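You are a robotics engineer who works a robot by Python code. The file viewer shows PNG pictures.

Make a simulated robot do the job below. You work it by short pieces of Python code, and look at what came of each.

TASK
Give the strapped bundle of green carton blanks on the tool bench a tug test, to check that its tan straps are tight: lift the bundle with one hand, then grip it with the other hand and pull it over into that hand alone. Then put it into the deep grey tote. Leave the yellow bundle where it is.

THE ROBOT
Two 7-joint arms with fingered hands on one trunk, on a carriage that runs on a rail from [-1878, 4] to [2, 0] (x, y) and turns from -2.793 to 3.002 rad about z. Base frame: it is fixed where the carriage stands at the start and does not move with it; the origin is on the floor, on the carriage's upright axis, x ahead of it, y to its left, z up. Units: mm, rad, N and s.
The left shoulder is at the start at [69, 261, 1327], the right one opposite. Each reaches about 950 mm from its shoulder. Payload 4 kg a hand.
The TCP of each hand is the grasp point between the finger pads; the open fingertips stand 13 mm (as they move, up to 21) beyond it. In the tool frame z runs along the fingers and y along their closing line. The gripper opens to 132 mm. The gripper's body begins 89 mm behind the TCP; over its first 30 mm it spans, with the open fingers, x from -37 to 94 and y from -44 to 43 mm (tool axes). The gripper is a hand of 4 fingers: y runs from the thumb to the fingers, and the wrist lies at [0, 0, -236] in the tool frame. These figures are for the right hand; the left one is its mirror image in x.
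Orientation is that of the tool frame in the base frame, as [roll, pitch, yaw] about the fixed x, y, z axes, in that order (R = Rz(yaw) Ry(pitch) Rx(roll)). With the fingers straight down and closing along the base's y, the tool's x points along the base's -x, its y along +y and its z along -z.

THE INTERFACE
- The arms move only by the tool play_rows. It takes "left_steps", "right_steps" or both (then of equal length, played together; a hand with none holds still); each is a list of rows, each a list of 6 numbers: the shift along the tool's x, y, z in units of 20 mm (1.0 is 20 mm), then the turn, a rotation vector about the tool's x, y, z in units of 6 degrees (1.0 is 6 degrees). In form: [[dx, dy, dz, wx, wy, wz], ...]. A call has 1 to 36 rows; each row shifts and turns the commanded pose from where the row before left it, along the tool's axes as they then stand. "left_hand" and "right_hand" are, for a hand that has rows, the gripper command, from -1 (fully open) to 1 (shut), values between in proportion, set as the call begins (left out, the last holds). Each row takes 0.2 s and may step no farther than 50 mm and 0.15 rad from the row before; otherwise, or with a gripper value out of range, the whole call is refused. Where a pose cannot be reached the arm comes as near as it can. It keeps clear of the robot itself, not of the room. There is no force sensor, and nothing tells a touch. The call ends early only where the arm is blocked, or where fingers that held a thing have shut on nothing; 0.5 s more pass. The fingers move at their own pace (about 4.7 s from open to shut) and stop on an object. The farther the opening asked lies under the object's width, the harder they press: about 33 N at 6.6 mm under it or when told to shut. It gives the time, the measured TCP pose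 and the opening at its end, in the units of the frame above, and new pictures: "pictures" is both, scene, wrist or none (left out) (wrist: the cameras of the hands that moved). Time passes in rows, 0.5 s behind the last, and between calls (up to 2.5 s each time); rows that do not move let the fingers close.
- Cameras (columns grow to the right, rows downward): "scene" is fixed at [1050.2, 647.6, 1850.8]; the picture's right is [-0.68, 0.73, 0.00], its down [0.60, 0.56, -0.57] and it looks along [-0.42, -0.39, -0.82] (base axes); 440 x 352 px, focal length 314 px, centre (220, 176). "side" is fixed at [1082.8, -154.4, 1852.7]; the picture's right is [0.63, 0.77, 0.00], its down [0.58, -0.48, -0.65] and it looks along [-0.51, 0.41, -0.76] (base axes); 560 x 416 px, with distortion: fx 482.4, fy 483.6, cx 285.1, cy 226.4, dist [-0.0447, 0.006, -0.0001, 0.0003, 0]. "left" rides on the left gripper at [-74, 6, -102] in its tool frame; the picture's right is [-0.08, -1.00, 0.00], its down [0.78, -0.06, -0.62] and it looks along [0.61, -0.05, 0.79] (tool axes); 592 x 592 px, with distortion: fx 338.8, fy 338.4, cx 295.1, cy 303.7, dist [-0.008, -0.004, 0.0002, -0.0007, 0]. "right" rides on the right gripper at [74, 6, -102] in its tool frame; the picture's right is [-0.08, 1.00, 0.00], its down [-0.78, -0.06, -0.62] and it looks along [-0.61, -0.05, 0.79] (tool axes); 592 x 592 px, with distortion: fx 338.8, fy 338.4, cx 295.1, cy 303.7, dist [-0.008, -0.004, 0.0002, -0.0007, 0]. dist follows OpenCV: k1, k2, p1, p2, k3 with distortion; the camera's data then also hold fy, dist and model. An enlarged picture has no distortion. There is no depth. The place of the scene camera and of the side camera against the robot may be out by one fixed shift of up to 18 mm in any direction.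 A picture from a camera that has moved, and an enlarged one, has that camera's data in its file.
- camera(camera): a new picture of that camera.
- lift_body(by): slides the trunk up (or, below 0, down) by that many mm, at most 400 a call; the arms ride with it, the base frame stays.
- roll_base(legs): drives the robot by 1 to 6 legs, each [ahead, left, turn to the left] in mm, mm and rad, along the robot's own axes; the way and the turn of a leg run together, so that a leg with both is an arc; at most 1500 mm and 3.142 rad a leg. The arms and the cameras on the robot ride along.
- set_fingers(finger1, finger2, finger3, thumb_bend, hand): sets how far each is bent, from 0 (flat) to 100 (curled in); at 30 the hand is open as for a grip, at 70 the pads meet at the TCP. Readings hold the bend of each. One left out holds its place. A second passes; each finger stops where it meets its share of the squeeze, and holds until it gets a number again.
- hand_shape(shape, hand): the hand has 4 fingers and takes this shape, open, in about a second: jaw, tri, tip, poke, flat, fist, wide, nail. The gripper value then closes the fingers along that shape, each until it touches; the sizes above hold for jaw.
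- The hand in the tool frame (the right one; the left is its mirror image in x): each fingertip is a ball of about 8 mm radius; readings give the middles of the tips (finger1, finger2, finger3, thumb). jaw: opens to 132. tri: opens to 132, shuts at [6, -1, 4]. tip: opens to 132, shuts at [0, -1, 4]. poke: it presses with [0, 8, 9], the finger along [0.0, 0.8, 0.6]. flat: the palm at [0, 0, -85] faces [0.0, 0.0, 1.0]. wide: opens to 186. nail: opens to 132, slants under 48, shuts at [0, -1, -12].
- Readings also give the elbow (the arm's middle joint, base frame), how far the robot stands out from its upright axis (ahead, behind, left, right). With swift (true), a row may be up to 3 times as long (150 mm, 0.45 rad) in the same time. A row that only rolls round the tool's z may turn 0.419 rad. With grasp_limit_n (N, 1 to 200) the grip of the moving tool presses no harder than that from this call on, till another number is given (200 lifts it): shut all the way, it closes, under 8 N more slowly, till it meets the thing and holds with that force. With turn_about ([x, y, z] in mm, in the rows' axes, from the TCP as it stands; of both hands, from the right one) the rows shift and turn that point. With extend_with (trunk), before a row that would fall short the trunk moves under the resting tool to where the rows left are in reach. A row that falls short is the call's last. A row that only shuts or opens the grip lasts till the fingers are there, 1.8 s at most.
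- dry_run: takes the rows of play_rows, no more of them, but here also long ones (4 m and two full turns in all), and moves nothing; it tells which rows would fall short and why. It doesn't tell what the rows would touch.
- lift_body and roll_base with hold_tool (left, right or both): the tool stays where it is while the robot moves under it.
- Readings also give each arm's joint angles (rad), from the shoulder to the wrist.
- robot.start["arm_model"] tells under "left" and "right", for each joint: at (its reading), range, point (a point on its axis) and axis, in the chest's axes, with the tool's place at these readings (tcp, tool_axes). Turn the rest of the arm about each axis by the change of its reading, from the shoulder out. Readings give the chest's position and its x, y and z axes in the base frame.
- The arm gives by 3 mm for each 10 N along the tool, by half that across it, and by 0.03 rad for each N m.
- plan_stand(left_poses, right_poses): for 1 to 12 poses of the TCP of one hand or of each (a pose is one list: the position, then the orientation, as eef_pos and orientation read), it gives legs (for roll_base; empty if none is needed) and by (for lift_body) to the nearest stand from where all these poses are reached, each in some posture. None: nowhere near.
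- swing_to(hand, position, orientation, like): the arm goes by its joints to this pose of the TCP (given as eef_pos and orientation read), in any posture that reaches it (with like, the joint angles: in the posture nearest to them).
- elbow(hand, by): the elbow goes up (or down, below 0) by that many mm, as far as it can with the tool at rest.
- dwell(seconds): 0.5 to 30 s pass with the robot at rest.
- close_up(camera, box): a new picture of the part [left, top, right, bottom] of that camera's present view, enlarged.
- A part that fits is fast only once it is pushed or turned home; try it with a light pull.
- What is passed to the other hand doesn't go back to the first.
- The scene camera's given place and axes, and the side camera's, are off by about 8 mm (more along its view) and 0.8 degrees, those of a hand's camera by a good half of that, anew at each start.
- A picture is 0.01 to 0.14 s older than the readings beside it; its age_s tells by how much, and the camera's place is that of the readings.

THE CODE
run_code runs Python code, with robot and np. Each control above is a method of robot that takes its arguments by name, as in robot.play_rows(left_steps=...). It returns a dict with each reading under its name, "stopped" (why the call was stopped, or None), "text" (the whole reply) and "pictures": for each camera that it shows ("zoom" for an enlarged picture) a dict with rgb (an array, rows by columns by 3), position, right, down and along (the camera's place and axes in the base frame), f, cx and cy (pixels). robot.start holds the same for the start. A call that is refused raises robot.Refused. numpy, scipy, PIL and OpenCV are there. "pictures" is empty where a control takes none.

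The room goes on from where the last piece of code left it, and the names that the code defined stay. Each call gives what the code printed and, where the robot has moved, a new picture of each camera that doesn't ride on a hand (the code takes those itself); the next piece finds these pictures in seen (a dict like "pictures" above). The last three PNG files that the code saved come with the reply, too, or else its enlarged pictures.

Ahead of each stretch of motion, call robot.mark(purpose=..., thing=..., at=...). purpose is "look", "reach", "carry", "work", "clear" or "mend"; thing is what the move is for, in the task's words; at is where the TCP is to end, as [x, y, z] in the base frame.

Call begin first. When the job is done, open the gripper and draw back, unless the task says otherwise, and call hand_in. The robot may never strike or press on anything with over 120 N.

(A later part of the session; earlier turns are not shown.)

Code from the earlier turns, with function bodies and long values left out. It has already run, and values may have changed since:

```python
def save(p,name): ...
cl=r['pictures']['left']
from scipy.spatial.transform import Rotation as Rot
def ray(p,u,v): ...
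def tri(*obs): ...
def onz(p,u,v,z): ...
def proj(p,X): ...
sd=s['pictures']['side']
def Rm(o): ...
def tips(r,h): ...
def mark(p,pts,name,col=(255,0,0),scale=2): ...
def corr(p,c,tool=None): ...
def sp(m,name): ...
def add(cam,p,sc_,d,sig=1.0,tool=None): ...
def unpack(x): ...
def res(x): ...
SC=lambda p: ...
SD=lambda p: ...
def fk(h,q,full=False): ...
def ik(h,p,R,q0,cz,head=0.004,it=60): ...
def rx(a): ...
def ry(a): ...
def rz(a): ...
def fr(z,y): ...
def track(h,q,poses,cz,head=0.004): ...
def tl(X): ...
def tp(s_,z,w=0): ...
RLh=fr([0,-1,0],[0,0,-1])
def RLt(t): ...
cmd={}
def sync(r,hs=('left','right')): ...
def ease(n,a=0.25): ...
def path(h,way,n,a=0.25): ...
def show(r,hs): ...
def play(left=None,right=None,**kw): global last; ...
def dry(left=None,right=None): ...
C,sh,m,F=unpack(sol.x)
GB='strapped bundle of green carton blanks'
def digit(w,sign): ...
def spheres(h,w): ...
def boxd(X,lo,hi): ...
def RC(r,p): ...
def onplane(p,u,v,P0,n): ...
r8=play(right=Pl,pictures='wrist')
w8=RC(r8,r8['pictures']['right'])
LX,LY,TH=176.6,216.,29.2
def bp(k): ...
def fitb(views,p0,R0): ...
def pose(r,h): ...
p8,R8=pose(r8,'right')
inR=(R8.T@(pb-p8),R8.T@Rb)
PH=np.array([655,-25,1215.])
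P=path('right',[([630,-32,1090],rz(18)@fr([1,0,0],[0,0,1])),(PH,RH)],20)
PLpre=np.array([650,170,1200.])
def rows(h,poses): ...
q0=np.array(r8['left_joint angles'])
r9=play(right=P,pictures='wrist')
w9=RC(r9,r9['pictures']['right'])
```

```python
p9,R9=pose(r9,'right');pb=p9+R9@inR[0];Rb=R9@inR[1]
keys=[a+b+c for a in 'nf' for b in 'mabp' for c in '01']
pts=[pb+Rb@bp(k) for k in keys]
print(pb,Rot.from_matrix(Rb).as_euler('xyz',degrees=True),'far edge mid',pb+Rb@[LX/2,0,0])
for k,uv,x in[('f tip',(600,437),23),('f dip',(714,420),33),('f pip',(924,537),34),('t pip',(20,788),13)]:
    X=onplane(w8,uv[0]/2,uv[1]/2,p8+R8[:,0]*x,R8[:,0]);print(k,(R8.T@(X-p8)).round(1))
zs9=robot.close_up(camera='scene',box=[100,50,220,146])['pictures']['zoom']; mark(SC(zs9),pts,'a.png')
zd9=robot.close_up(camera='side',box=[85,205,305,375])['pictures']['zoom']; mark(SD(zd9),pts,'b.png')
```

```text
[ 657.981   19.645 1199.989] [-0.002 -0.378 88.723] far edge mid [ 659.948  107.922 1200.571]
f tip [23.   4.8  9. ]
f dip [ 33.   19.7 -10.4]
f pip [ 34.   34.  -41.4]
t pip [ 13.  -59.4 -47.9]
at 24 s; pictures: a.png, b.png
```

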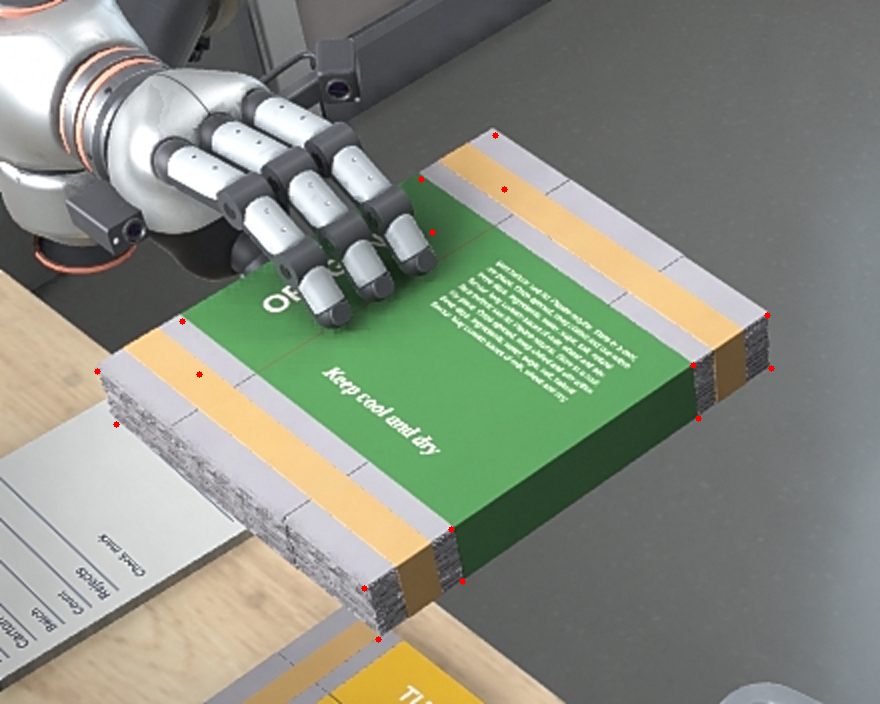

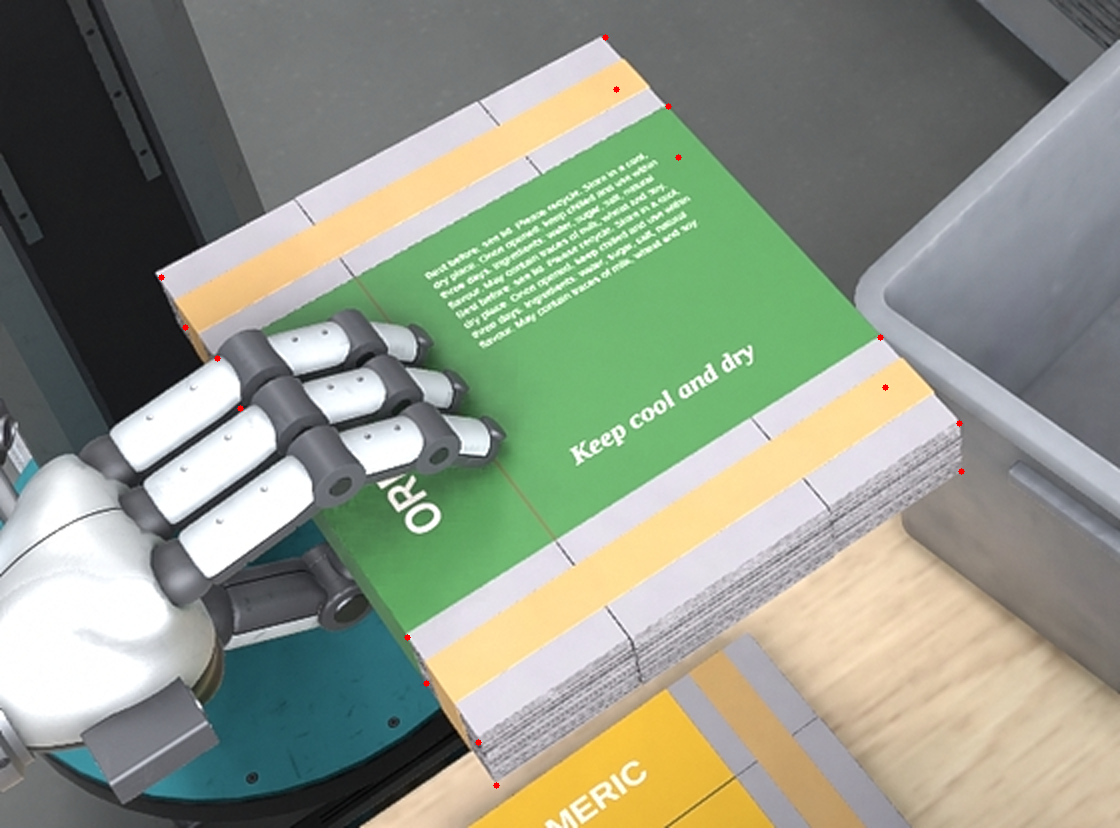

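```python
RLg=rz(-1.3)@RLh;PLpre=np.array([660,175,1212.])
q1,e,ea,el=ik('left',PLpre,RLg,[1.7,0.87,-2.0,1.33,0.3,1.2,-1.94],1227,it=12);print(q1,e,el)
robot.mark(purpose='reach',thing=GB,at=[float(x) for x in PLpre])
r10=robot.swing_to(hand='left',position=[float(x) for x in PLpre],orientation=[float(x) for x in Rot.from_matrix(RLg).as_euler('xyz')],like=[float(x) for x in q1])
cmd['left']=(PLpre,RLg);show(r10,('left','right'))
w10=robot.camera(camera='left')['pictures']['left']
p,R=pose(r10,'right');pb=p+R@inR[0];Rb=R@inR[1];pts=[pb+Rb@bp(k) for k in keys]
mark(w10,pts+list(tips(r10,'left')),'a.png')
```

```text
[ 1.66   0.814 -1.958  1.278  0.278  1.186 -1.883] 0.002267961945179339 [ 342.824  514.715 1239.918]
t 28.8 stopped None chest [-0.6, 0.0, 1231.3]
left [ 660.1  175.5 1211.9] err [ 0.1  0.5 -0.1] [-0.3 -0.1 -0.1] w 131.8 bend [30.0, 30.0, 30.0, 30.0] q [1.669, 0.824, -1.984, 1.292, 0.298, 1.189, -1.906] elbow [343.4, 517.9, 1246.2]
 tips [[683.8, 170.6, 1138.1], [660.1, 170.1, 1138.1], [636.7, 171.2, 1138.4], [659.8, 171.4, 1287.2]]
right [ 654.9  -25.9 1214.4] err [-0.1 -0.9 -0.6] [-0.   0.1  0.1] w 25.0 bend [71.0, 71.0, 71.0, 53.0] q [1.251, 0.585, -1.243, 1.304, -0.346, 0.911, 1.656] elbow [384.2, -444.8, 1138.8]
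 tips [[631.7, -21.0, 1219.0], [654.6, -20.9, 1219.1], [678.5, -20.4, 1219.6], [655.4, -23.6, 1178.3]]
at 29 s; pictures: scene, side, a.png
```

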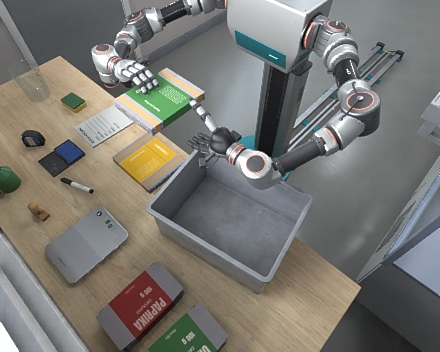

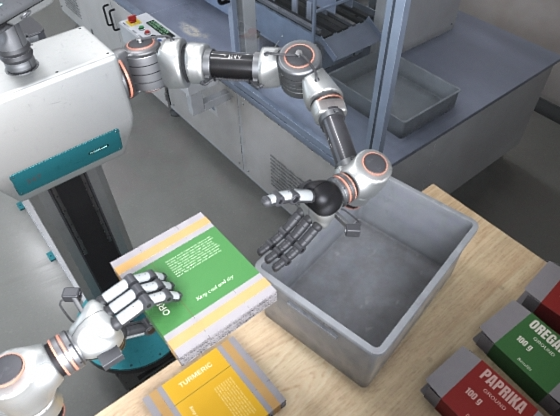

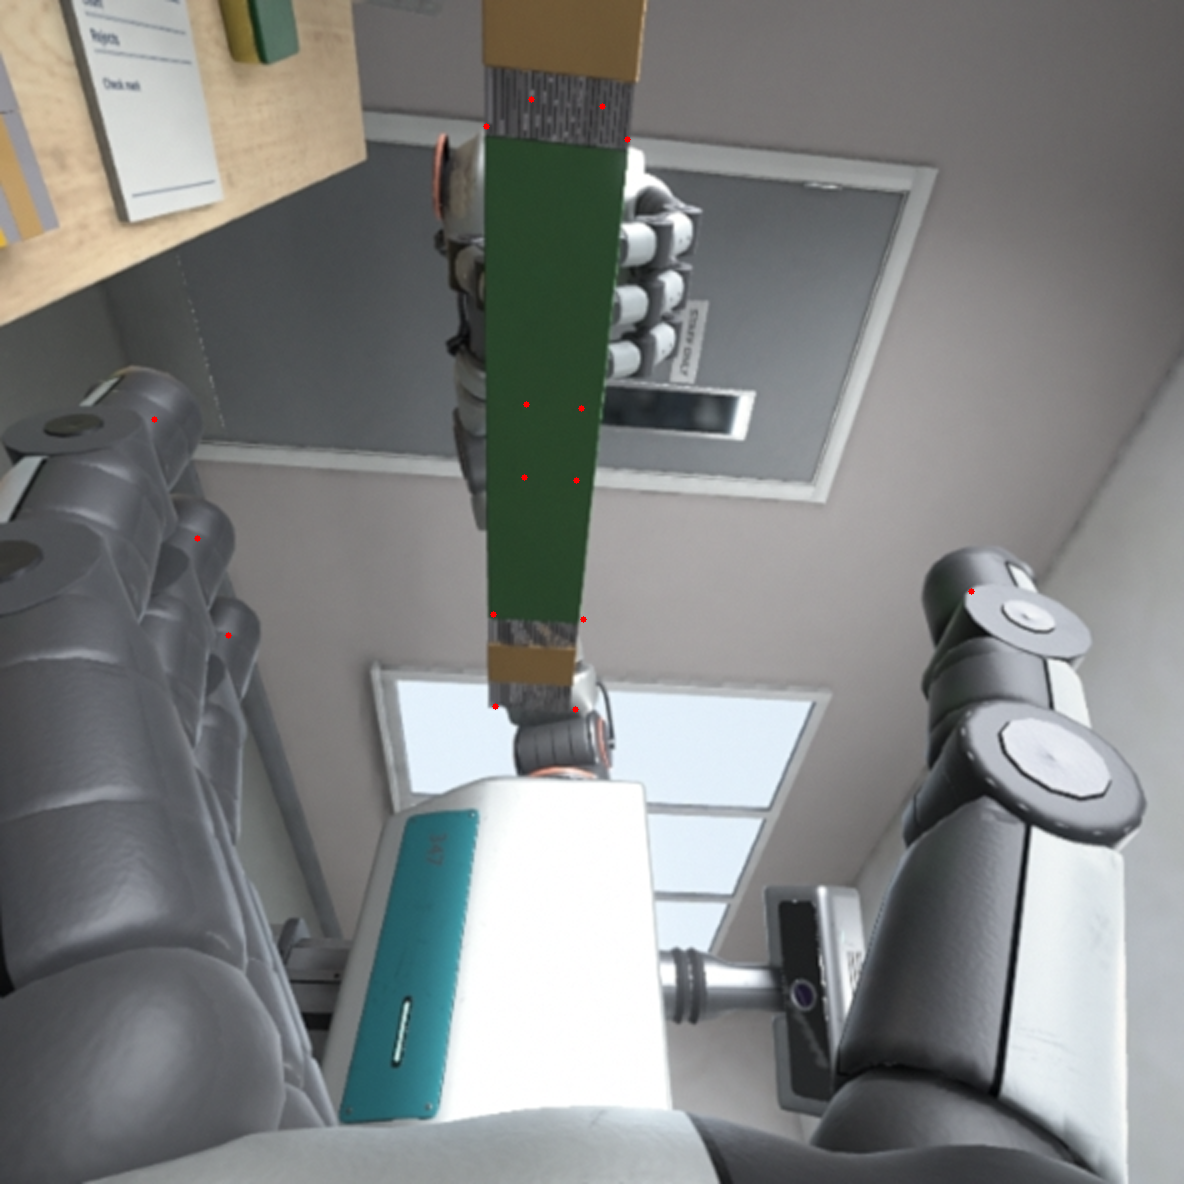

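```python
PLg=np.array([658,81,1191.])
robot.mark(purpose='reach',thing=GB,at=[float(x) for x in PLg])
Pq=path('left',[(PLg,RLg)],10);Pq+=[Pq[-1]]*10
r11=play(left=Pq,left_hand=1,pictures='wrist');show(r11,('right',));print(r11['left_fingertips'])
w11=r11['pictures']['left'];mark(w11,pts+list(tips(r11,'left')),'a.png')
```

```text
t 33.3 stopped None chest [-0.4, 0.3, 1220.3]
left [ 657.1   80.8 1190.7] err [-0.9 -0.2 -0.3] [-0.3 -0.1 -0.1] w 27.2 bend [66.0, 66.0, 66.0, 57.0] q [1.648, 0.717, -1.96, 1.401, 0.353, 0.981, -1.969] elbow [368.1, 481.9, 1232.3]
 tips [[679.9, 75.0, 1177.6], [656.9, 74.6, 1176.4], [633.4, 75.3, 1176.7], [656.6, 77.6, 1223.2]]
t 33.3 stopped None chest [-0.4, 0.3, 1220.3]
right [ 655.4  -25.8 1214.1] err [ 0.4 -0.8 -0.9] [-0.1  0.1  0.1] w 25.1 bend [71.0, 71.0, 71.0, 53.0] q [1.271, 0.585, -1.246, 1.302, -0.346, 0.911, 1.674] elbow [383.2, -443.0, 1133.9]
 tips [[632.2, -20.9, 1218.7], [655.1, -20.8, 1218.8], [679.0, -20.3, 1219.3], [655.9, -23.6, 1178.0]]
[[-22.9, 13.2, 5.2], [0.1, 14.3, 6.1], [23.6, 14.0, 6.0], [0.4, -32.5, 3.4]]
at 33 s; pictures: scene, side, a.png
```

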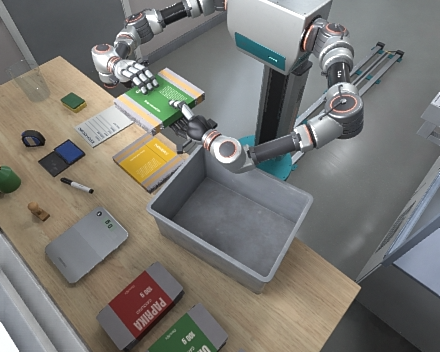

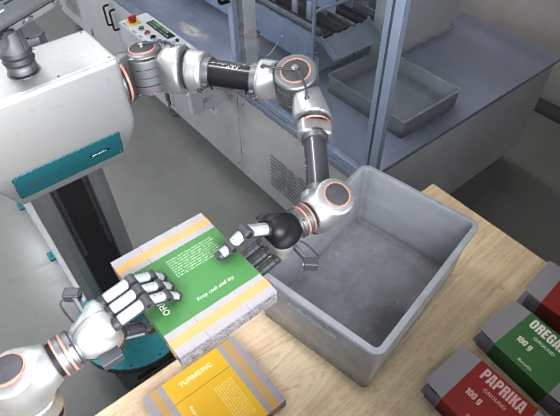

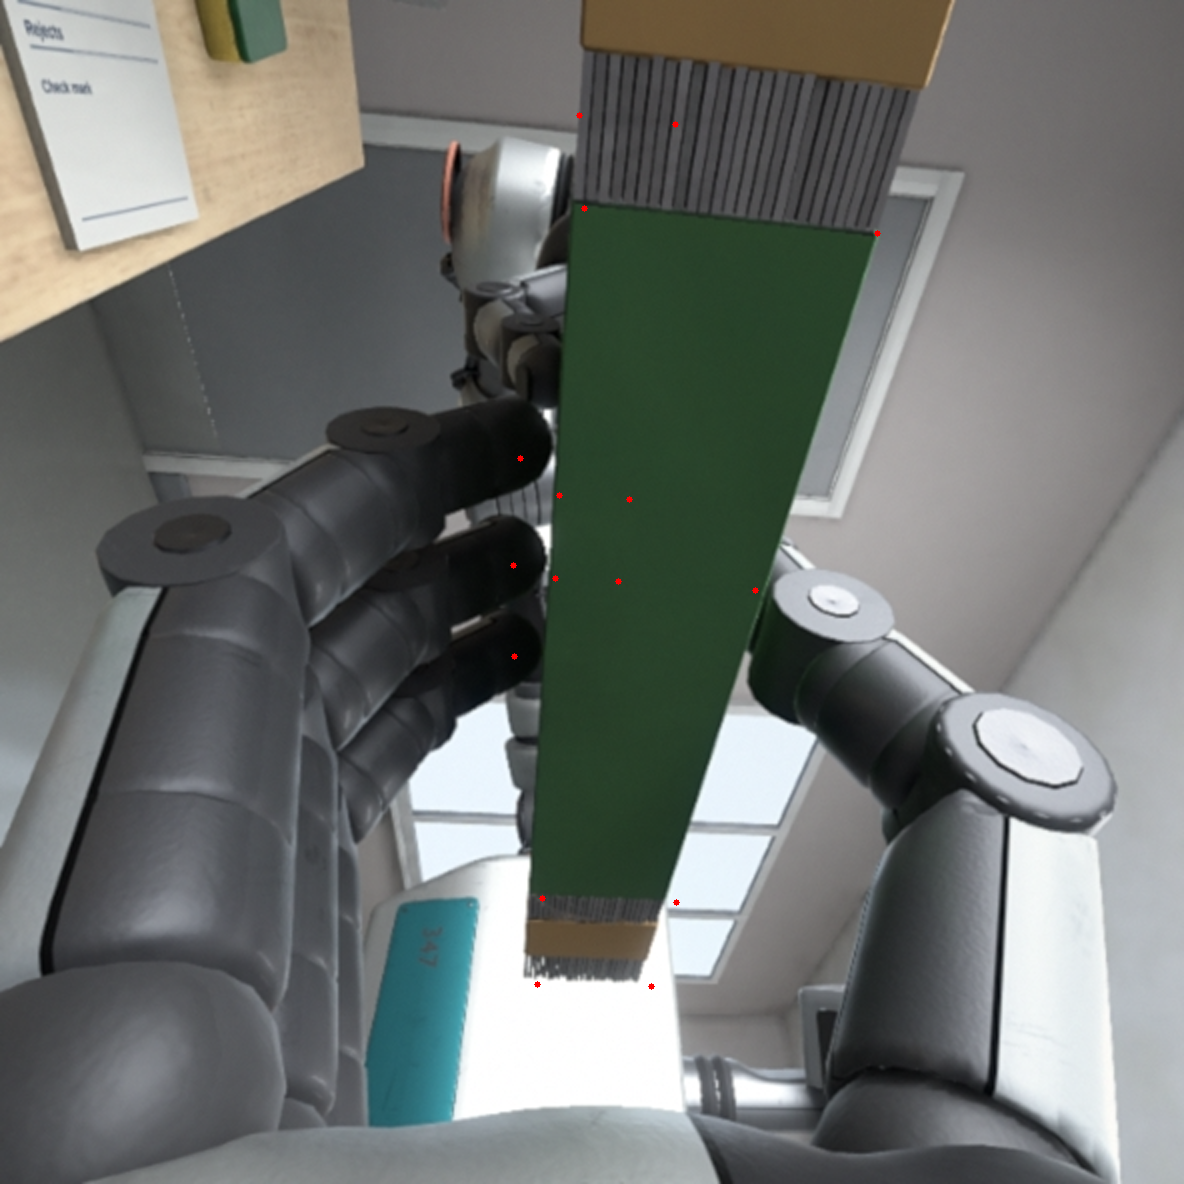

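```python
PLt=PLg-7*RLg[:,2]
robot.mark(purpose='work',thing=GB,at=[float(x) for x in PLt])
Pq=[cmd['left']]*2+path('left',[(PLt,RLg)],3);Pq+=[Pq[-1]]
r12=play(left=Pq,pictures='wrist');show(r12,('right',));print(r12['left_fingertips'])
w12=r12['pictures']['left'];mark(w12,[],'a.png',scale=1)
```

```text
t 34.6 stopped None chest [-0.4, 0.3, 1220.3]
left [ 657.9   84.6 1190.1] err [-0.3 -3.4 -0.9] [-0.1 -0.1 -0.1] w 24.0 bend [68.0, 68.0, 68.0, 57.0] q [1.648, 0.721, -1.962, 1.396, 0.344, 0.991, -1.963] elbow [368.6, 485.4, 1232.1]
 tips [[681.0, 78.8, 1179.0], [658.2, 79.1, 1178.9], [634.3, 79.6, 1179.0], [657.4, 81.0, 1220.0]]
t 34.6 stopped None chest [-0.4, 0.3, 1220.3]
right [ 655.6  -22.5 1215.5] err [0.6 2.5 0.5] [0.  0.1 0.1] w 25.1 bend [71.0, 71.0, 71.0, 53.0] q [1.269, 0.579, -1.244, 1.304, -0.346, 0.906, 1.672] elbow [384.5, -437.9, 1135.1]
 tips [[632.4, -17.6, 1220.1], [655.3, -17.5, 1220.2], [679.2, -17.0, 1220.7], [656.1, -20.2, 1179.4]]
[[-23.2, 11.2, 5.2], [-0.4, 11.2, 5.5], [23.5, 11.1, 5.5], [0.4, -29.9, 3.7]]
at 35 s; pictures: scene, side, a.png
```

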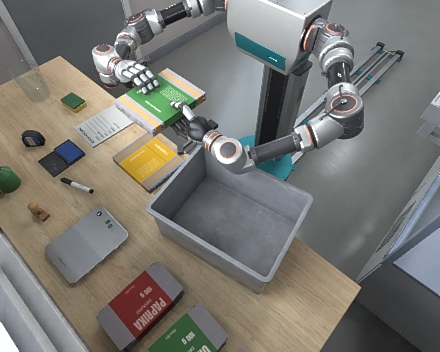

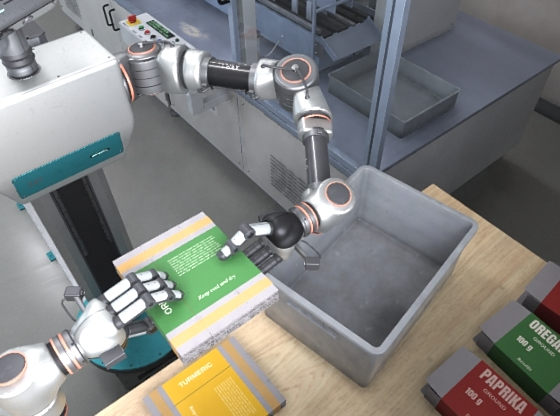

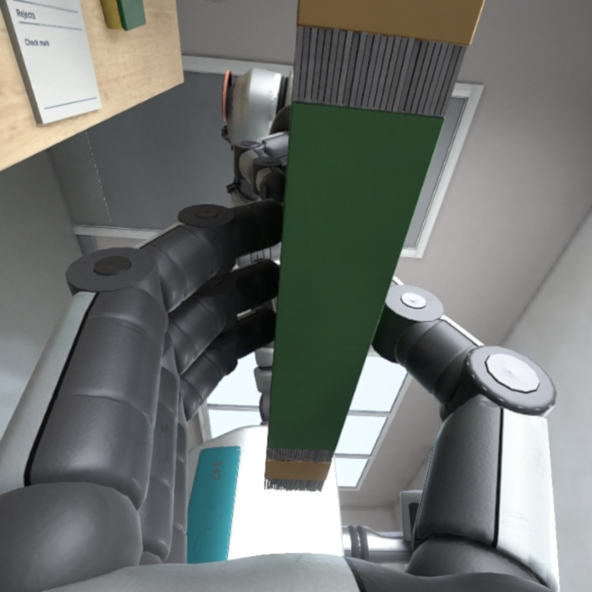

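```python
robot.mark(purpose='work',thing=GB,at=[float(x) for x in PLt])
r13=play(right=[cmd['right']]*5,left=[cmd['left']]*5,right_hand=-0.3,pictures='wrist');print(r13['left_fingertips'])
mark(r13['pictures']['left'],[],'a.png',scale=1);mark(r13['pictures']['right'],[],'b.png',scale=1)
```

```text
t 37.6 stopped None chest [-0.4, 0.3, 1220.3]
left [ 659.3   88.7 1189.8] err [ 1.1  0.7 -1.2] [ 0.5 -0.  -0.1] w 24.0 bend [68.0, 68.0, 68.0, 57.0] q [1.655, 0.724, -1.969, 1.388, 0.337, 0.997, -1.953] elbow [366.8, 484.4, 1233.3]
 tips [[682.4, 83.0, 1178.6], [659.6, 83.3, 1178.5], [635.7, 83.9, 1178.6], [658.8, 84.7, 1219.7]]
right [ 655.7  -26.2 1215.8] err [ 0.7 -1.2  0.8] [ 0.1  0.1 -0.3] w 87.1 bend [44.0, 44.0, 44.0, 44.0] q [1.267, 0.588, -1.243, 1.311, -0.347, 0.899, 1.674] elbow [381.4, -444.7, 1134.5]
 tips [[632.5, -19.7, 1266.2], [655.6, -20.3, 1266.8], [678.9, -20.1, 1265.6], [655.4, -21.6, 1162.9]]
[[-23.2, 11.2, 5.2], [-0.4, 11.2, 5.5], [23.5, 11.1, 5.5], [0.4, -29.9, 3.7]]
at 38 s; pictures: scene, side, a.png, b.png
```

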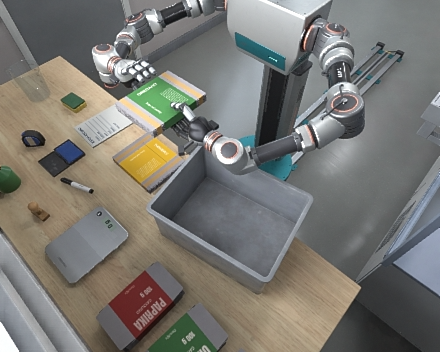

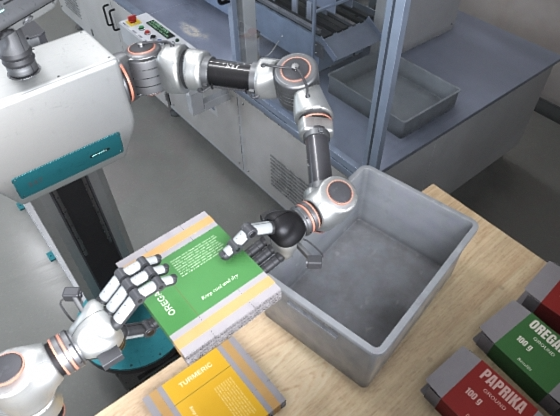

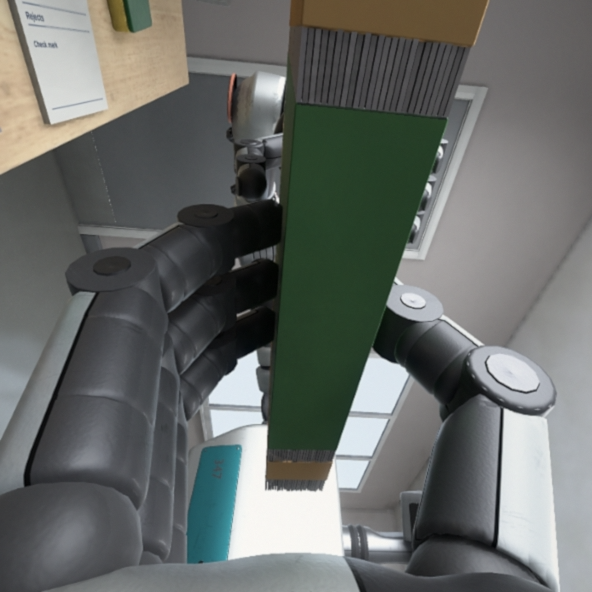

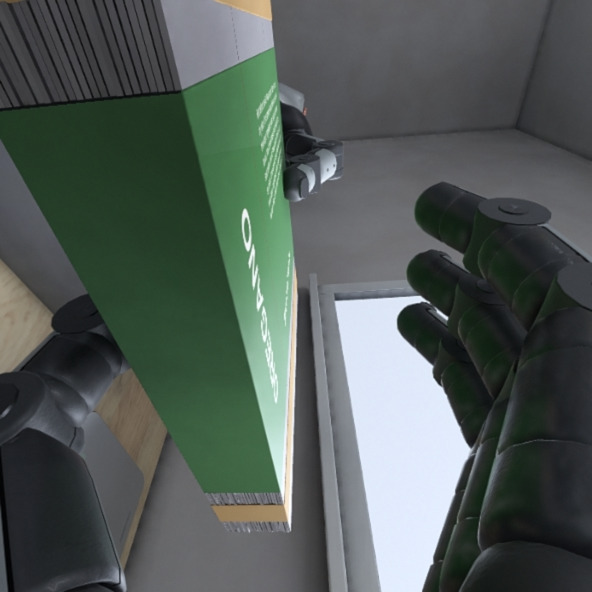

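```python
pL,RL=pose(r13,'left')
pb2=pb+[0.5,7,-1.5];pts=[pb2+Rb@bp(k) for k in keys]
wr=[pL+RL@[0,y,-236] for y in(0,-40,-50,-60)]
zs13=robot.close_up(camera='scene',box=[105,55,285,199])['pictures']['zoom']; mark(SC(zs13),wr,'a.png',scale=3)
zd13=robot.close_up(camera='side',box=[105,155,395,370])['pictures']['zoom']; mark(SD(zd13),wr,'b.png')
pR,RR=pose(r11,'right')
print('right wrist lower cap',[(RR.T@(onplane(w11,u/2,v/2,pR-236*RR[:,2],RR[:,2])-pR)).round(1) for u,v in[(453,143),(448,200),(447,252)]])
```

```text
right wrist lower cap [array([ -35.2,  -99.3, -236. ]), array([  -7.8, -103.5, -236. ]), array([  19.3, -105.6, -236. ])]
at 38 s; pictures: a.png, b.png
```

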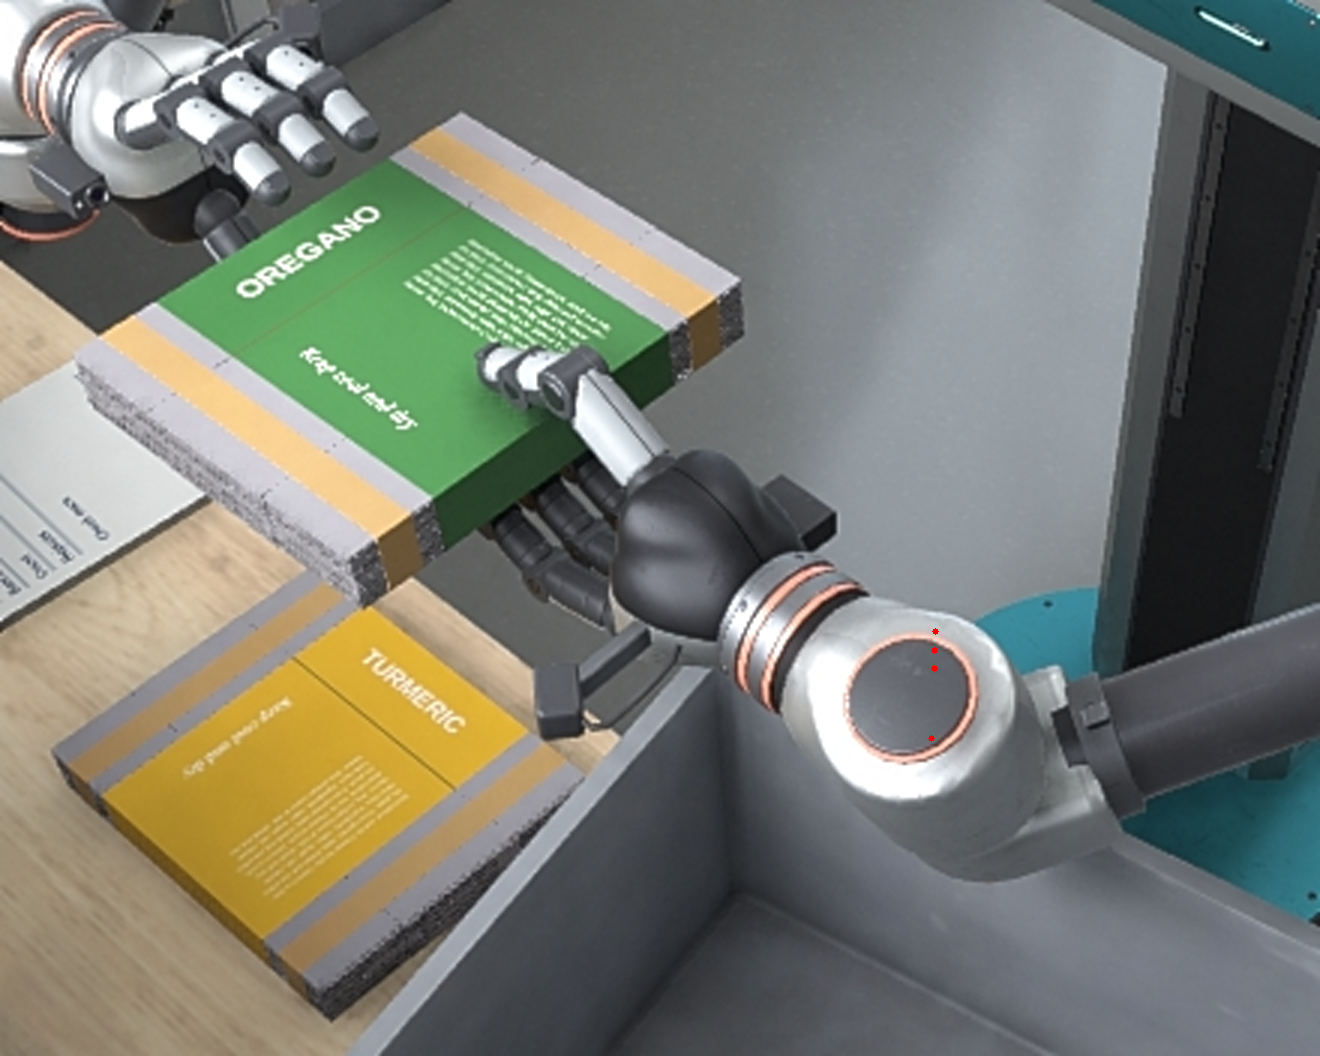

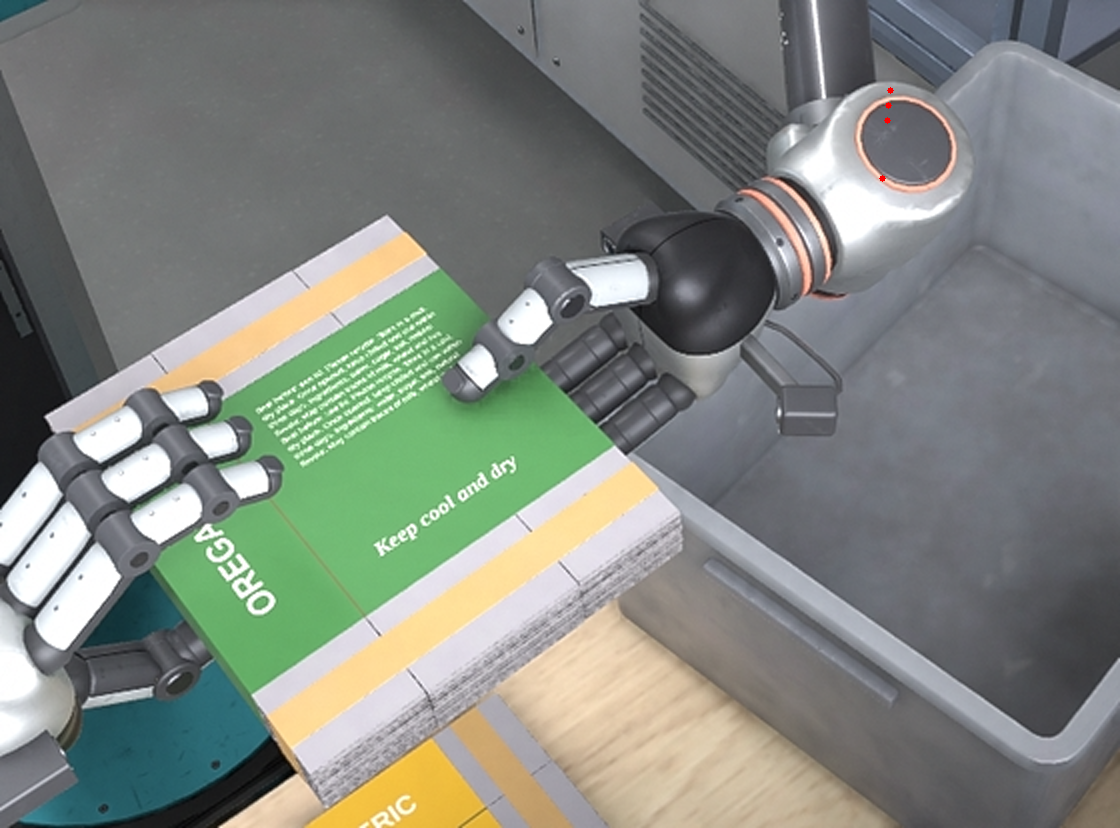

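```python
print('tote check',proj(SD(zd13),F['t2'])*2,proj(SD(zd13),F['t4'])*2)
tc=np.mean([F[k] for k in('t1','t2','t3','t4')],0); u_=(F['t2']+F['t3']-F['t1']-F['t4']);u_[2]=0;u_/=np.linalg.norm(u_); v_=np.array([u_[1],-u_[0],0]); tyaw=np.degrees(np.arctan2(v_[1],v_[0]));print(tc,tyaw)
cap,e=tri((SC(zs13),911/3,697/3),(SD(zd13),453,71.5));W=pL-236*RL[:,2]
pp,RR_,Pj,A=fk('left',r13['left_joint angles'],True);print('cap',cap-W,e,'a6',A[5])
pb,Rb=fitb([(SC(zs13),3,1,dict(np0=(461,113),fp0=(742,277),fm0=(352,557),nm0=(75,355),fb0=(667,329),fa0=(432,498),fa1=(444,549),fb1=(674,382),na0=(157,303),nb0=(388,159))),(SD(zd13),2,1,dict(np0=(45,414),fp0=(388,215),fm0=(681,514),nm0=(305,772),na0=(252,696),fa0=(613,447),fb0=(442,269)))],pb,Rb)
inL=(RL.T@(pb-pL),RL.T@Rb);print(pb,Rot.from_matrix(Rb).as_euler('xyz',degrees=True))
for k in('nm0','np0','nm1','np1','fm0','fp0','fm1','fp1'):print(k,(inL[0]+inL[1]@bp(k)).round(1))
w13=r13['pictures']['left']
for k,uv in dict(fa1=(297,103),fa0=(447,118),fb1=(269,449),fb0=(334,450)).items():print(k,(RL.T@(onplane(w13,*uv,pL-26*RL[:,2],RL[:,2])-pL)).round(1))
for k,uv,x in[('tip',(258,222),-23),('dip',(204,214),-33),('pip',(110,265),-34)]:print(k,(RL.T@(onplane(w13,*uv,pL+x*RL[:,0],RL[:,0])-pL)).round(1))
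```

```text
tote check [1008.144   56.342] [1048.346  736.18 ]
[ 729.208  379.113 1080.298] 10.441991183382692
cap [12.797 -0.019 34.828] [0.5, 0.5] a6 [-0.373  0.017 -0.928]
res [ 0.5 -0.3 -0.3  0.7 -1.7  0.9 -0.9  0.1  0.5  0.6 -0.2  0.5  0.1  1.   0.2  0.9 -0.4  0.1  0.7 -0.7 -0.   0.4  0.  -0.5 -1.5 -1.1  1.6  1.4 -1.4
 -0.9  0.3 -0.6 -1.2 -1. ]
[ 657.911   26.615 1197.992] [ 0.1   -1.864 90.024]
nm0 [-110.3  -21.1  147.9]
np0 [105.6 -21.5 153.3]
nm1 [-110.3    8.1  147.2]
np1 [105.7   7.7 152.6]
fm0 [-105.9  -25.2  -28.6]
fp0 [110.  -25.6 -23.2]
fm1 [-105.9    4.   -29.3]
fp1 [110.1   3.6 -23.9]
fa1 [-64.2   5.  -26. ]
fa0 [-64.  -25.3 -26. ]
fb1 [ 66.1   6.5 -26. ]
fb0 [ 64.8 -21.6 -26. ]
tip [-23.   15.1   7.6]
dip [-33.   28.8 -11.3]
pip [-34.   41.6 -42. ]
at 38 s; pictures: none, as the robot has not moved
```

```python
FL=904.;W0=-4
def RLt(t): return rz(tyaw)@rx(t)@RLh@ry(0.8)
def at2(t,yz,sz):
    R=RLt(t);return (tp(sz[0],sz[1],W0)-R@np.array([0,yz[0],yz[1]]),R)
TP=[]
for z in np.linspace(FL+8,1080,16):
    a=np.interp(z,[FL,1080],[181,188]);b=np.interp(z,[FL,1080],[134,140])
    for e in([0,6,12] if z>1079 else [0]):
        for x in np.linspace(-1,1,60):
            TP+=[tp(x*(a+e),z,b+e),tp(x*(a+e),z,-b-e),tp(a+e,z,x*(b+e)),tp(-a-e,z,x*(b+e))]
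TP=np.array(TP)
def cyl(X,c,a,l0,l1,r):
    d=X-c;h=d@a;rr=np.linalg.norm(d-np.outer(h,a),axis=1);u=np.c_[rr-r,np.maximum(l0-h,h-l1)]
    return (np.linalg.norm(np.maximum(u,0),axis=1)+np.minimum(u.max(1),0)).min()
def armclear(q,cz):
    pp,RR_,Pj,A=fk('left',q,True);Rc=rz(0.23);Pj=Pj@Rc.T+[-1,0.5,cz];A=A@Rc.T
    return round(cyl(TP,Pj[5],A[5],-38,105,42)),round(cyl(TP,Pj[5],A[4],0,320,42))
def check(P,q,cz=1222,held=True):
    for p,R in P:
        q,e,ea,el=ik('left',p,R,q,cz,it=10)
        bc=(TP-(p+R@inL[0]))@(R@inL[1]);S=spheres('left',30);X=p+S[:,:3]@R.T
        print(tl(p),'q4 %.2f e %.1f'%(q[3],e),'elbow z',round(el[2]),'wrist,forearm',armclear(q,cz),'bundle',round(boxd(bc,[-LX/2,-LY/2,-TH/2],[LX/2,LY/2,TH/2]).min()) if held else '','hand',round((np.linalg.norm(X[:,None]-TP,axis=2).min(1)-S[:,3]).min()))
    return q
ES=-152;Etool=(7.5,150)
Ppull=np.array([664,170,1212.])
way=[(Ppull,RLg),at2(34,Etool,(-135,1115)),at2(48,Etool,(ES+8,FL+45))]
Pc=path('left',way,24,a=.2)
q=check(Pc+[at2(48,Etool,(ES,FL))],r13['left_joint angles'])
def lay(th,t,corner): return at2(t,corner,(ES+LX*np.cos(np.radians(th)),FL+LX*np.sin(np.radians(th))))
Pl=[lay(35,48,(44,-22)),lay(27,56,(45,-20)),lay(19,62,(45,-17)),lay(10.3,67,(44,-15)),at2(71,(44,5),(ES+LX+13,FL+12.5))]
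for p,R in Pl: print('tip',tl(p+R@[0,44,5]),'thumb',tl(p+R@[0,-76,4]))
q=check(Pl+[at2(72,(44,5),(40,1130))],q,held=False)
dry(left=Pc+[at2(48,Etool,(ES,FL))]+Pl)
```

```text
[-270.7 -122.1 1191.9] q4 1.37 e 0.0 elbow z 1228 wrist,forearm (21, 87) bundle 115 hand 64
[-262.6 -120.3 1194.5] q4 1.36 e 0.0 elbow z 1225 wrist,forearm (24, 90) bundle 115 hand 65
[-249.3 -117.2 1199.1] q4 1.34 e 0.0 elbow z 1223 wrist,forearm (29, 95) bundle 116 hand 67
[-231.  -112.6 1205.1] q4 1.31 e 0.0 elbow z 1222 wrist,forearm (35, 101) bundle 121 hand 73
[-208.8 -106.5 1210.6] q4 1.27 e 0.0 elbow z 1221 wrist,forearm (42, 107) bundle 126 hand 80
[-186.5  -99.7 1212. ] q4 1.23 e 0.0 elbow z 1222 wrist,forearm (49, 113) bundle 127 hand 85
[-163.4  -90.8 1211.9] q4 1.18 e 0.0 elbow z 1228 wrist,forearm (64, 125) bundle 123 hand 90
[-139.1  -79.7 1211.6] q4 1.11 e 0.0 elbow z 1234 wrist,forearm (78, 138) bundle 115 hand 96
[-114.8  -67.2 1211.3] q4 1.01 e 0.0 elbow z 1238 wrist,forearm (83, 150) bundle 104 hand 102
[ -91.2  -54.1 1210.8] q4 0.90 e 0.0 elbow z 1242 wrist,forearm (91, 157) bundle 89 hand 109
[ -69.2  -41.  1210.1] q4 0.78 e 0.0 elbow z 1246 wrist,forearm (99, 165) bundle 76 hand 117
[ -49.8  -28.7 1209.3] q4 0.64 e 0.0 elbow z 1249 wrist,forearm (105, 176) bundle 65 hand 125
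[ -33.8  -17.8 1208.3] q4 0.49 e 0.0 elbow z 1251 wrist,forearm (116, 187) bundle 59 hand 132
[ -22.2   -9.2 1207.2] q4 0.35 e 0.0 elbow z 1253 wrist,forearm (128, 197) bundle 52 hand 138
[ -15.8   -3.6 1205.9] q4 0.25 e 0.0 elbow z 1255 wrist,forearm (140, 204) bundle 48 hand 142
[ -15.    -1.2 1203.5] q4 0.26 e 0.0 elbow z 1261 wrist,forearm (149, 210) bundle 44 hand 143
[ -16.1    0.2 1192.4] q4 0.28 e 0.0 elbow z 1261 wrist,forearm (147, 208) bundle 35 hand 137
[ -18.7    1.1 1172.8] q4 0.34 e 0.0 elbow z 1259 wrist,forearm (136, 199) bundle 31 hand 126
[ -23.2    1.5 1146.8] q4 0.42 e 0.0 elbow z 1254 wrist,forearm (119, 186) bundle 29 hand 114
[ -29.9    1.  1118.8] q4 0.49 e 0.0 elbow z 1246 wrist,forearm (99, 167) bundle 28 hand 101
[ -37.1    0.1 1095.6] q4 0.54 e 0.0 elbow z 1239 wrist,forearm (83, 153) bundle 27 hand 84
[ -43.4   -0.9 1078.8] q4 0.58 e 0.0 elbow z 1233 wrist,forearm (73, 143) bundle 22 hand 73
[ -47.7   -1.6 1068.8] q4 0.59 e 0.0 elbow z 1229 wrist,forearm (68, 137) bundle 18 hand 67
[ -49.2   -1.9 1065.5] q4 0.60 e 0.0 elbow z 1227 wrist,forearm (67, 134) bundle 17 hand 65
[ -57.2   -1.9 1020.5] q4 0.61 e 0.0 elbow z 1204 wrist,forearm (37, 97) bundle 7 hand 44
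tip [-25.4  -4.4 985.2] thumb [-113.9   -4.4 1066.3]
tip [ -9.5  -4.3 964. ] thumb [-108.4   -4.3 1031.9]
tip [  3.8  -4.3 942.5] thumb [-101.7   -4.3  999.8]
tip [ 13.9  -4.3 917.2] thumb [-96.1  -4.3 965. ]
tip [ 37.6  -4.  916.5] thumb [-75.5  -4.  956.5]
[ -54.8   -4.3 1018.4] q4 0.62 e 0.0 elbow z 1202 wrist,forearm (34, 95) bundle  hand 46
[-43.1  -4.3 992.8] q4 0.62 e 0.0 elbow z 1205 wrist,forearm (39, 90) bundle  hand 45
[-32.7  -4.2 967.6] q4 0.61 e 0.0 elbow z 1203 wrist,forearm (37, 80) bundle  hand 44
[-24.6  -4.2 939. ] q4 0.60 e 0.0 elbow z 1196 wrist,forearm (35, 64) bundle  hand 43
[ -2.4  -3.9 935.6] q4 0.58 e 0.0 elbow z 1199 wrist,forearm (28, 65) bundle  hand 43
[  -0.3   -3.9 1148.4] q4 0.42 e 0.0 elbow z 1301 wrist,forearm (223, 228) bundle  hand 116
max step 45.70557952810576 0.13962634015954625
every row is in reach
left fingertips at the last pose, as now bent (base frame): [[746.0, 389.0, 927.0], [724.0, 385.0, 927.0], [701.0, 381.0, 927.0], [731.0, 348.0, 942.0]]
at 38 s; pictures: scene, side
```

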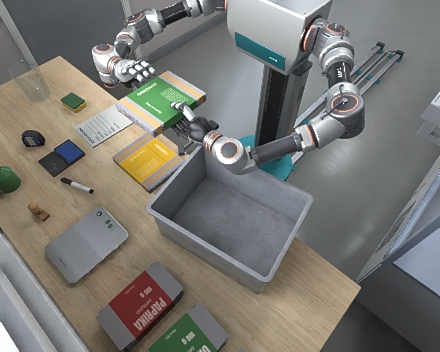

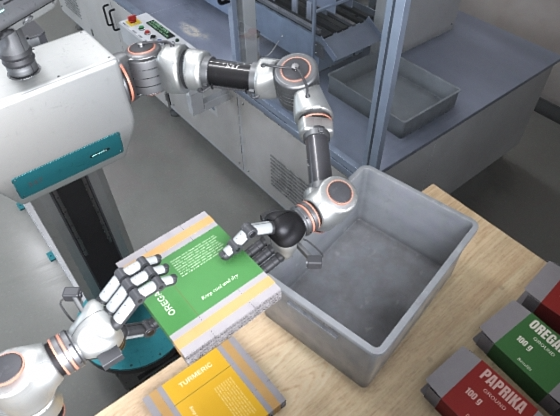

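```python
W0=-16;mid=at2(25,Etool,(-138,1116));W0=-6
way=[(Ppull,RLg),mid,at2(48,Etool,(ES+8,FL+40))]
Pc=path('left',way,24,a=.2)
q=check(Pc,r13['left_joint angles'])
t_=dry(left=Pc)
if t_.startswith('every row'):
    robot.mark(purpose='carry',thing=GB,at=[float(x) for x in Pc[-1][0]])
    r14=play(left=Pc,pictures='wrist');print(r14['left_fingertips'])
    pL,RL=pose(r14,'left');pts=[pL+RL@(inL[0]+inL[1]@bp(k)) for k in keys]
    w14=r14['pictures']['left'];mark(w14,[],'c.png',scale=1)
    zs14=robot.close_up(camera='scene',box=[135,130,335,300])['pictures']['zoom']; mark(SC(zs14),pts,'a.png',scale=2)
    zd14=robot.close_up(camera='side',box=[230,155,510,395])['pictures']['zoom']; mark(SD(zd14),pts,'b.png')
```

```text
[-270.8 -122.1 1191.9] q4 1.37 e 0.0 elbow z 1228 wrist,forearm (21, 88) bundle 115 hand 65
[-263.  -120.3 1194.7] q4 1.36 e 0.0 elbow z 1225 wrist,forearm (24, 90) bundle 115 hand 65
[-250.  -117.3 1199.3] q4 1.34 e 0.0 elbow z 1223 wrist,forearm (29, 95) bundle 117 hand 68
[-232.2 -112.7 1205.2] q4 1.32 e 0.0 elbow z 1222 wrist,forearm (35, 101) bundle 121 hand 73
[-210.  -106.7 1210.6] q4 1.28 e 0.0 elbow z 1221 wrist,forearm (42, 107) bundle 126 hand 80
[-187. -100. 1212.] q4 1.23 e 0.0 elbow z 1221 wrist,forearm (48, 111) bundle 127 hand 84
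[-162.3  -91.6 1211.4] q4 1.19 e 0.0 elbow z 1225 wrist,forearm (59, 121) bundle 123 hand 88
[-135.8  -81.6 1210.3] q4 1.12 e 0.0 elbow z 1228 wrist,forearm (68, 130) bundle 116 hand 93
[-108.8  -70.5 1208.5] q4 1.04 e 0.0 elbow z 1231 wrist,forearm (66, 135) bundle 105 hand 97
[ -82.5  -58.9 1206.1] q4 0.94 e 0.0 elbow z 1232 wrist,forearm (69, 136) bundle 92 hand 102
[ -58.1  -47.5 1203.2] q4 0.84 e 0.0 elbow z 1234 wrist,forearm (72, 140) bundle 78 hand 106
[ -36.9  -36.7 1199.8] q4 0.73 e 0.0 elbow z 1235 wrist,forearm (75, 146) bundle 68 hand 111
[ -20.2  -27.2 1195.8] q4 0.62 e 0.0 elbow z 1235 wrist,forearm (81, 153) bundle 59 hand 115
[  -9.2  -19.5 1191.5] q4 0.54 e 0.0 elbow z 1236 wrist,forearm (88, 159) bundle 49 hand 118
[  -5.2  -14.3 1186.7] q4 0.51 e 0.0 elbow z 1238 wrist,forearm (94, 164) bundle 41 hand 120
[  -6.1  -10.8 1179. ] q4 0.48 e 0.0 elbow z 1241 wrist,forearm (99, 169) bundle 30 hand 119
[  -8.    -7.8 1165.6] q4 0.46 e 0.0 elbow z 1242 wrist,forearm (99, 168) bundle 24 hand 115
[ -11.6   -5.4 1147.6] q4 0.47 e 0.0 elbow z 1240 wrist,forearm (95, 162) bundle 26 hand 110
[ -17.5   -3.6 1126. ] q4 0.50 e 0.0 elbow z 1238 wrist,forearm (86, 153) bundle 27 hand 103
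[ -25.9   -2.9 1103.5] q4 0.54 e 0.0 elbow z 1234 wrist,forearm (76, 144) bundle 27 hand 88
[ -34.6   -2.9 1084.9] q4 0.57 e 0.0 elbow z 1231 wrist,forearm (68, 138) bundle 26 hand 76
[ -42.2   -3.3 1071.4] q4 0.60 e 0.0 elbow z 1228 wrist,forearm (64, 135) bundle 22 hand 68
[ -47.4   -3.7 1063.2] q4 0.61 e 0.0 elbow z 1225 wrist,forearm (63, 131) bundle 18 hand 64
[ -49.2   -3.9 1060.5] q4 0.62 e 0.0 elbow z 1224 wrist,forearm (62, 129) bundle 17 hand 63
max step 29.27980580454213 0.0617050422146291
every row is in reach
left fingertips at the last pose, as now bent (base frame): [[756.0, 339.0, 1049.0], [733.0, 335.0, 1049.0], [711.0, 331.0, 1049.0], [738.0, 306.0, 1078.0]]
t 43.0 stopped None chest [-0.7, -0.2, 1220.8]
left [ 734.   331.5 1061.8] err [-0.3  1.5  1.3] [ 0.  -0.1  0.1] w 24.0 bend [68.0, 68.0, 68.0, 57.0] q [1.728, 0.686, -2.175, 0.688, -0.347, 1.365, -1.644] elbow [369.7, 475.0, 1251.3]
 tips [[755.9, 340.3, 1050.2], [733.5, 336.1, 1050.2], [710.0, 331.9, 1050.5], [738.1, 307.1, 1079.0]]
[[-23.2, 11.2, 5.2], [-0.4, 11.2, 5.5], [23.5, 11.1, 5.5], [0.4, -29.9, 3.7]]
at 43 s; pictures: scene, side, c.png, a.png, b.png
```

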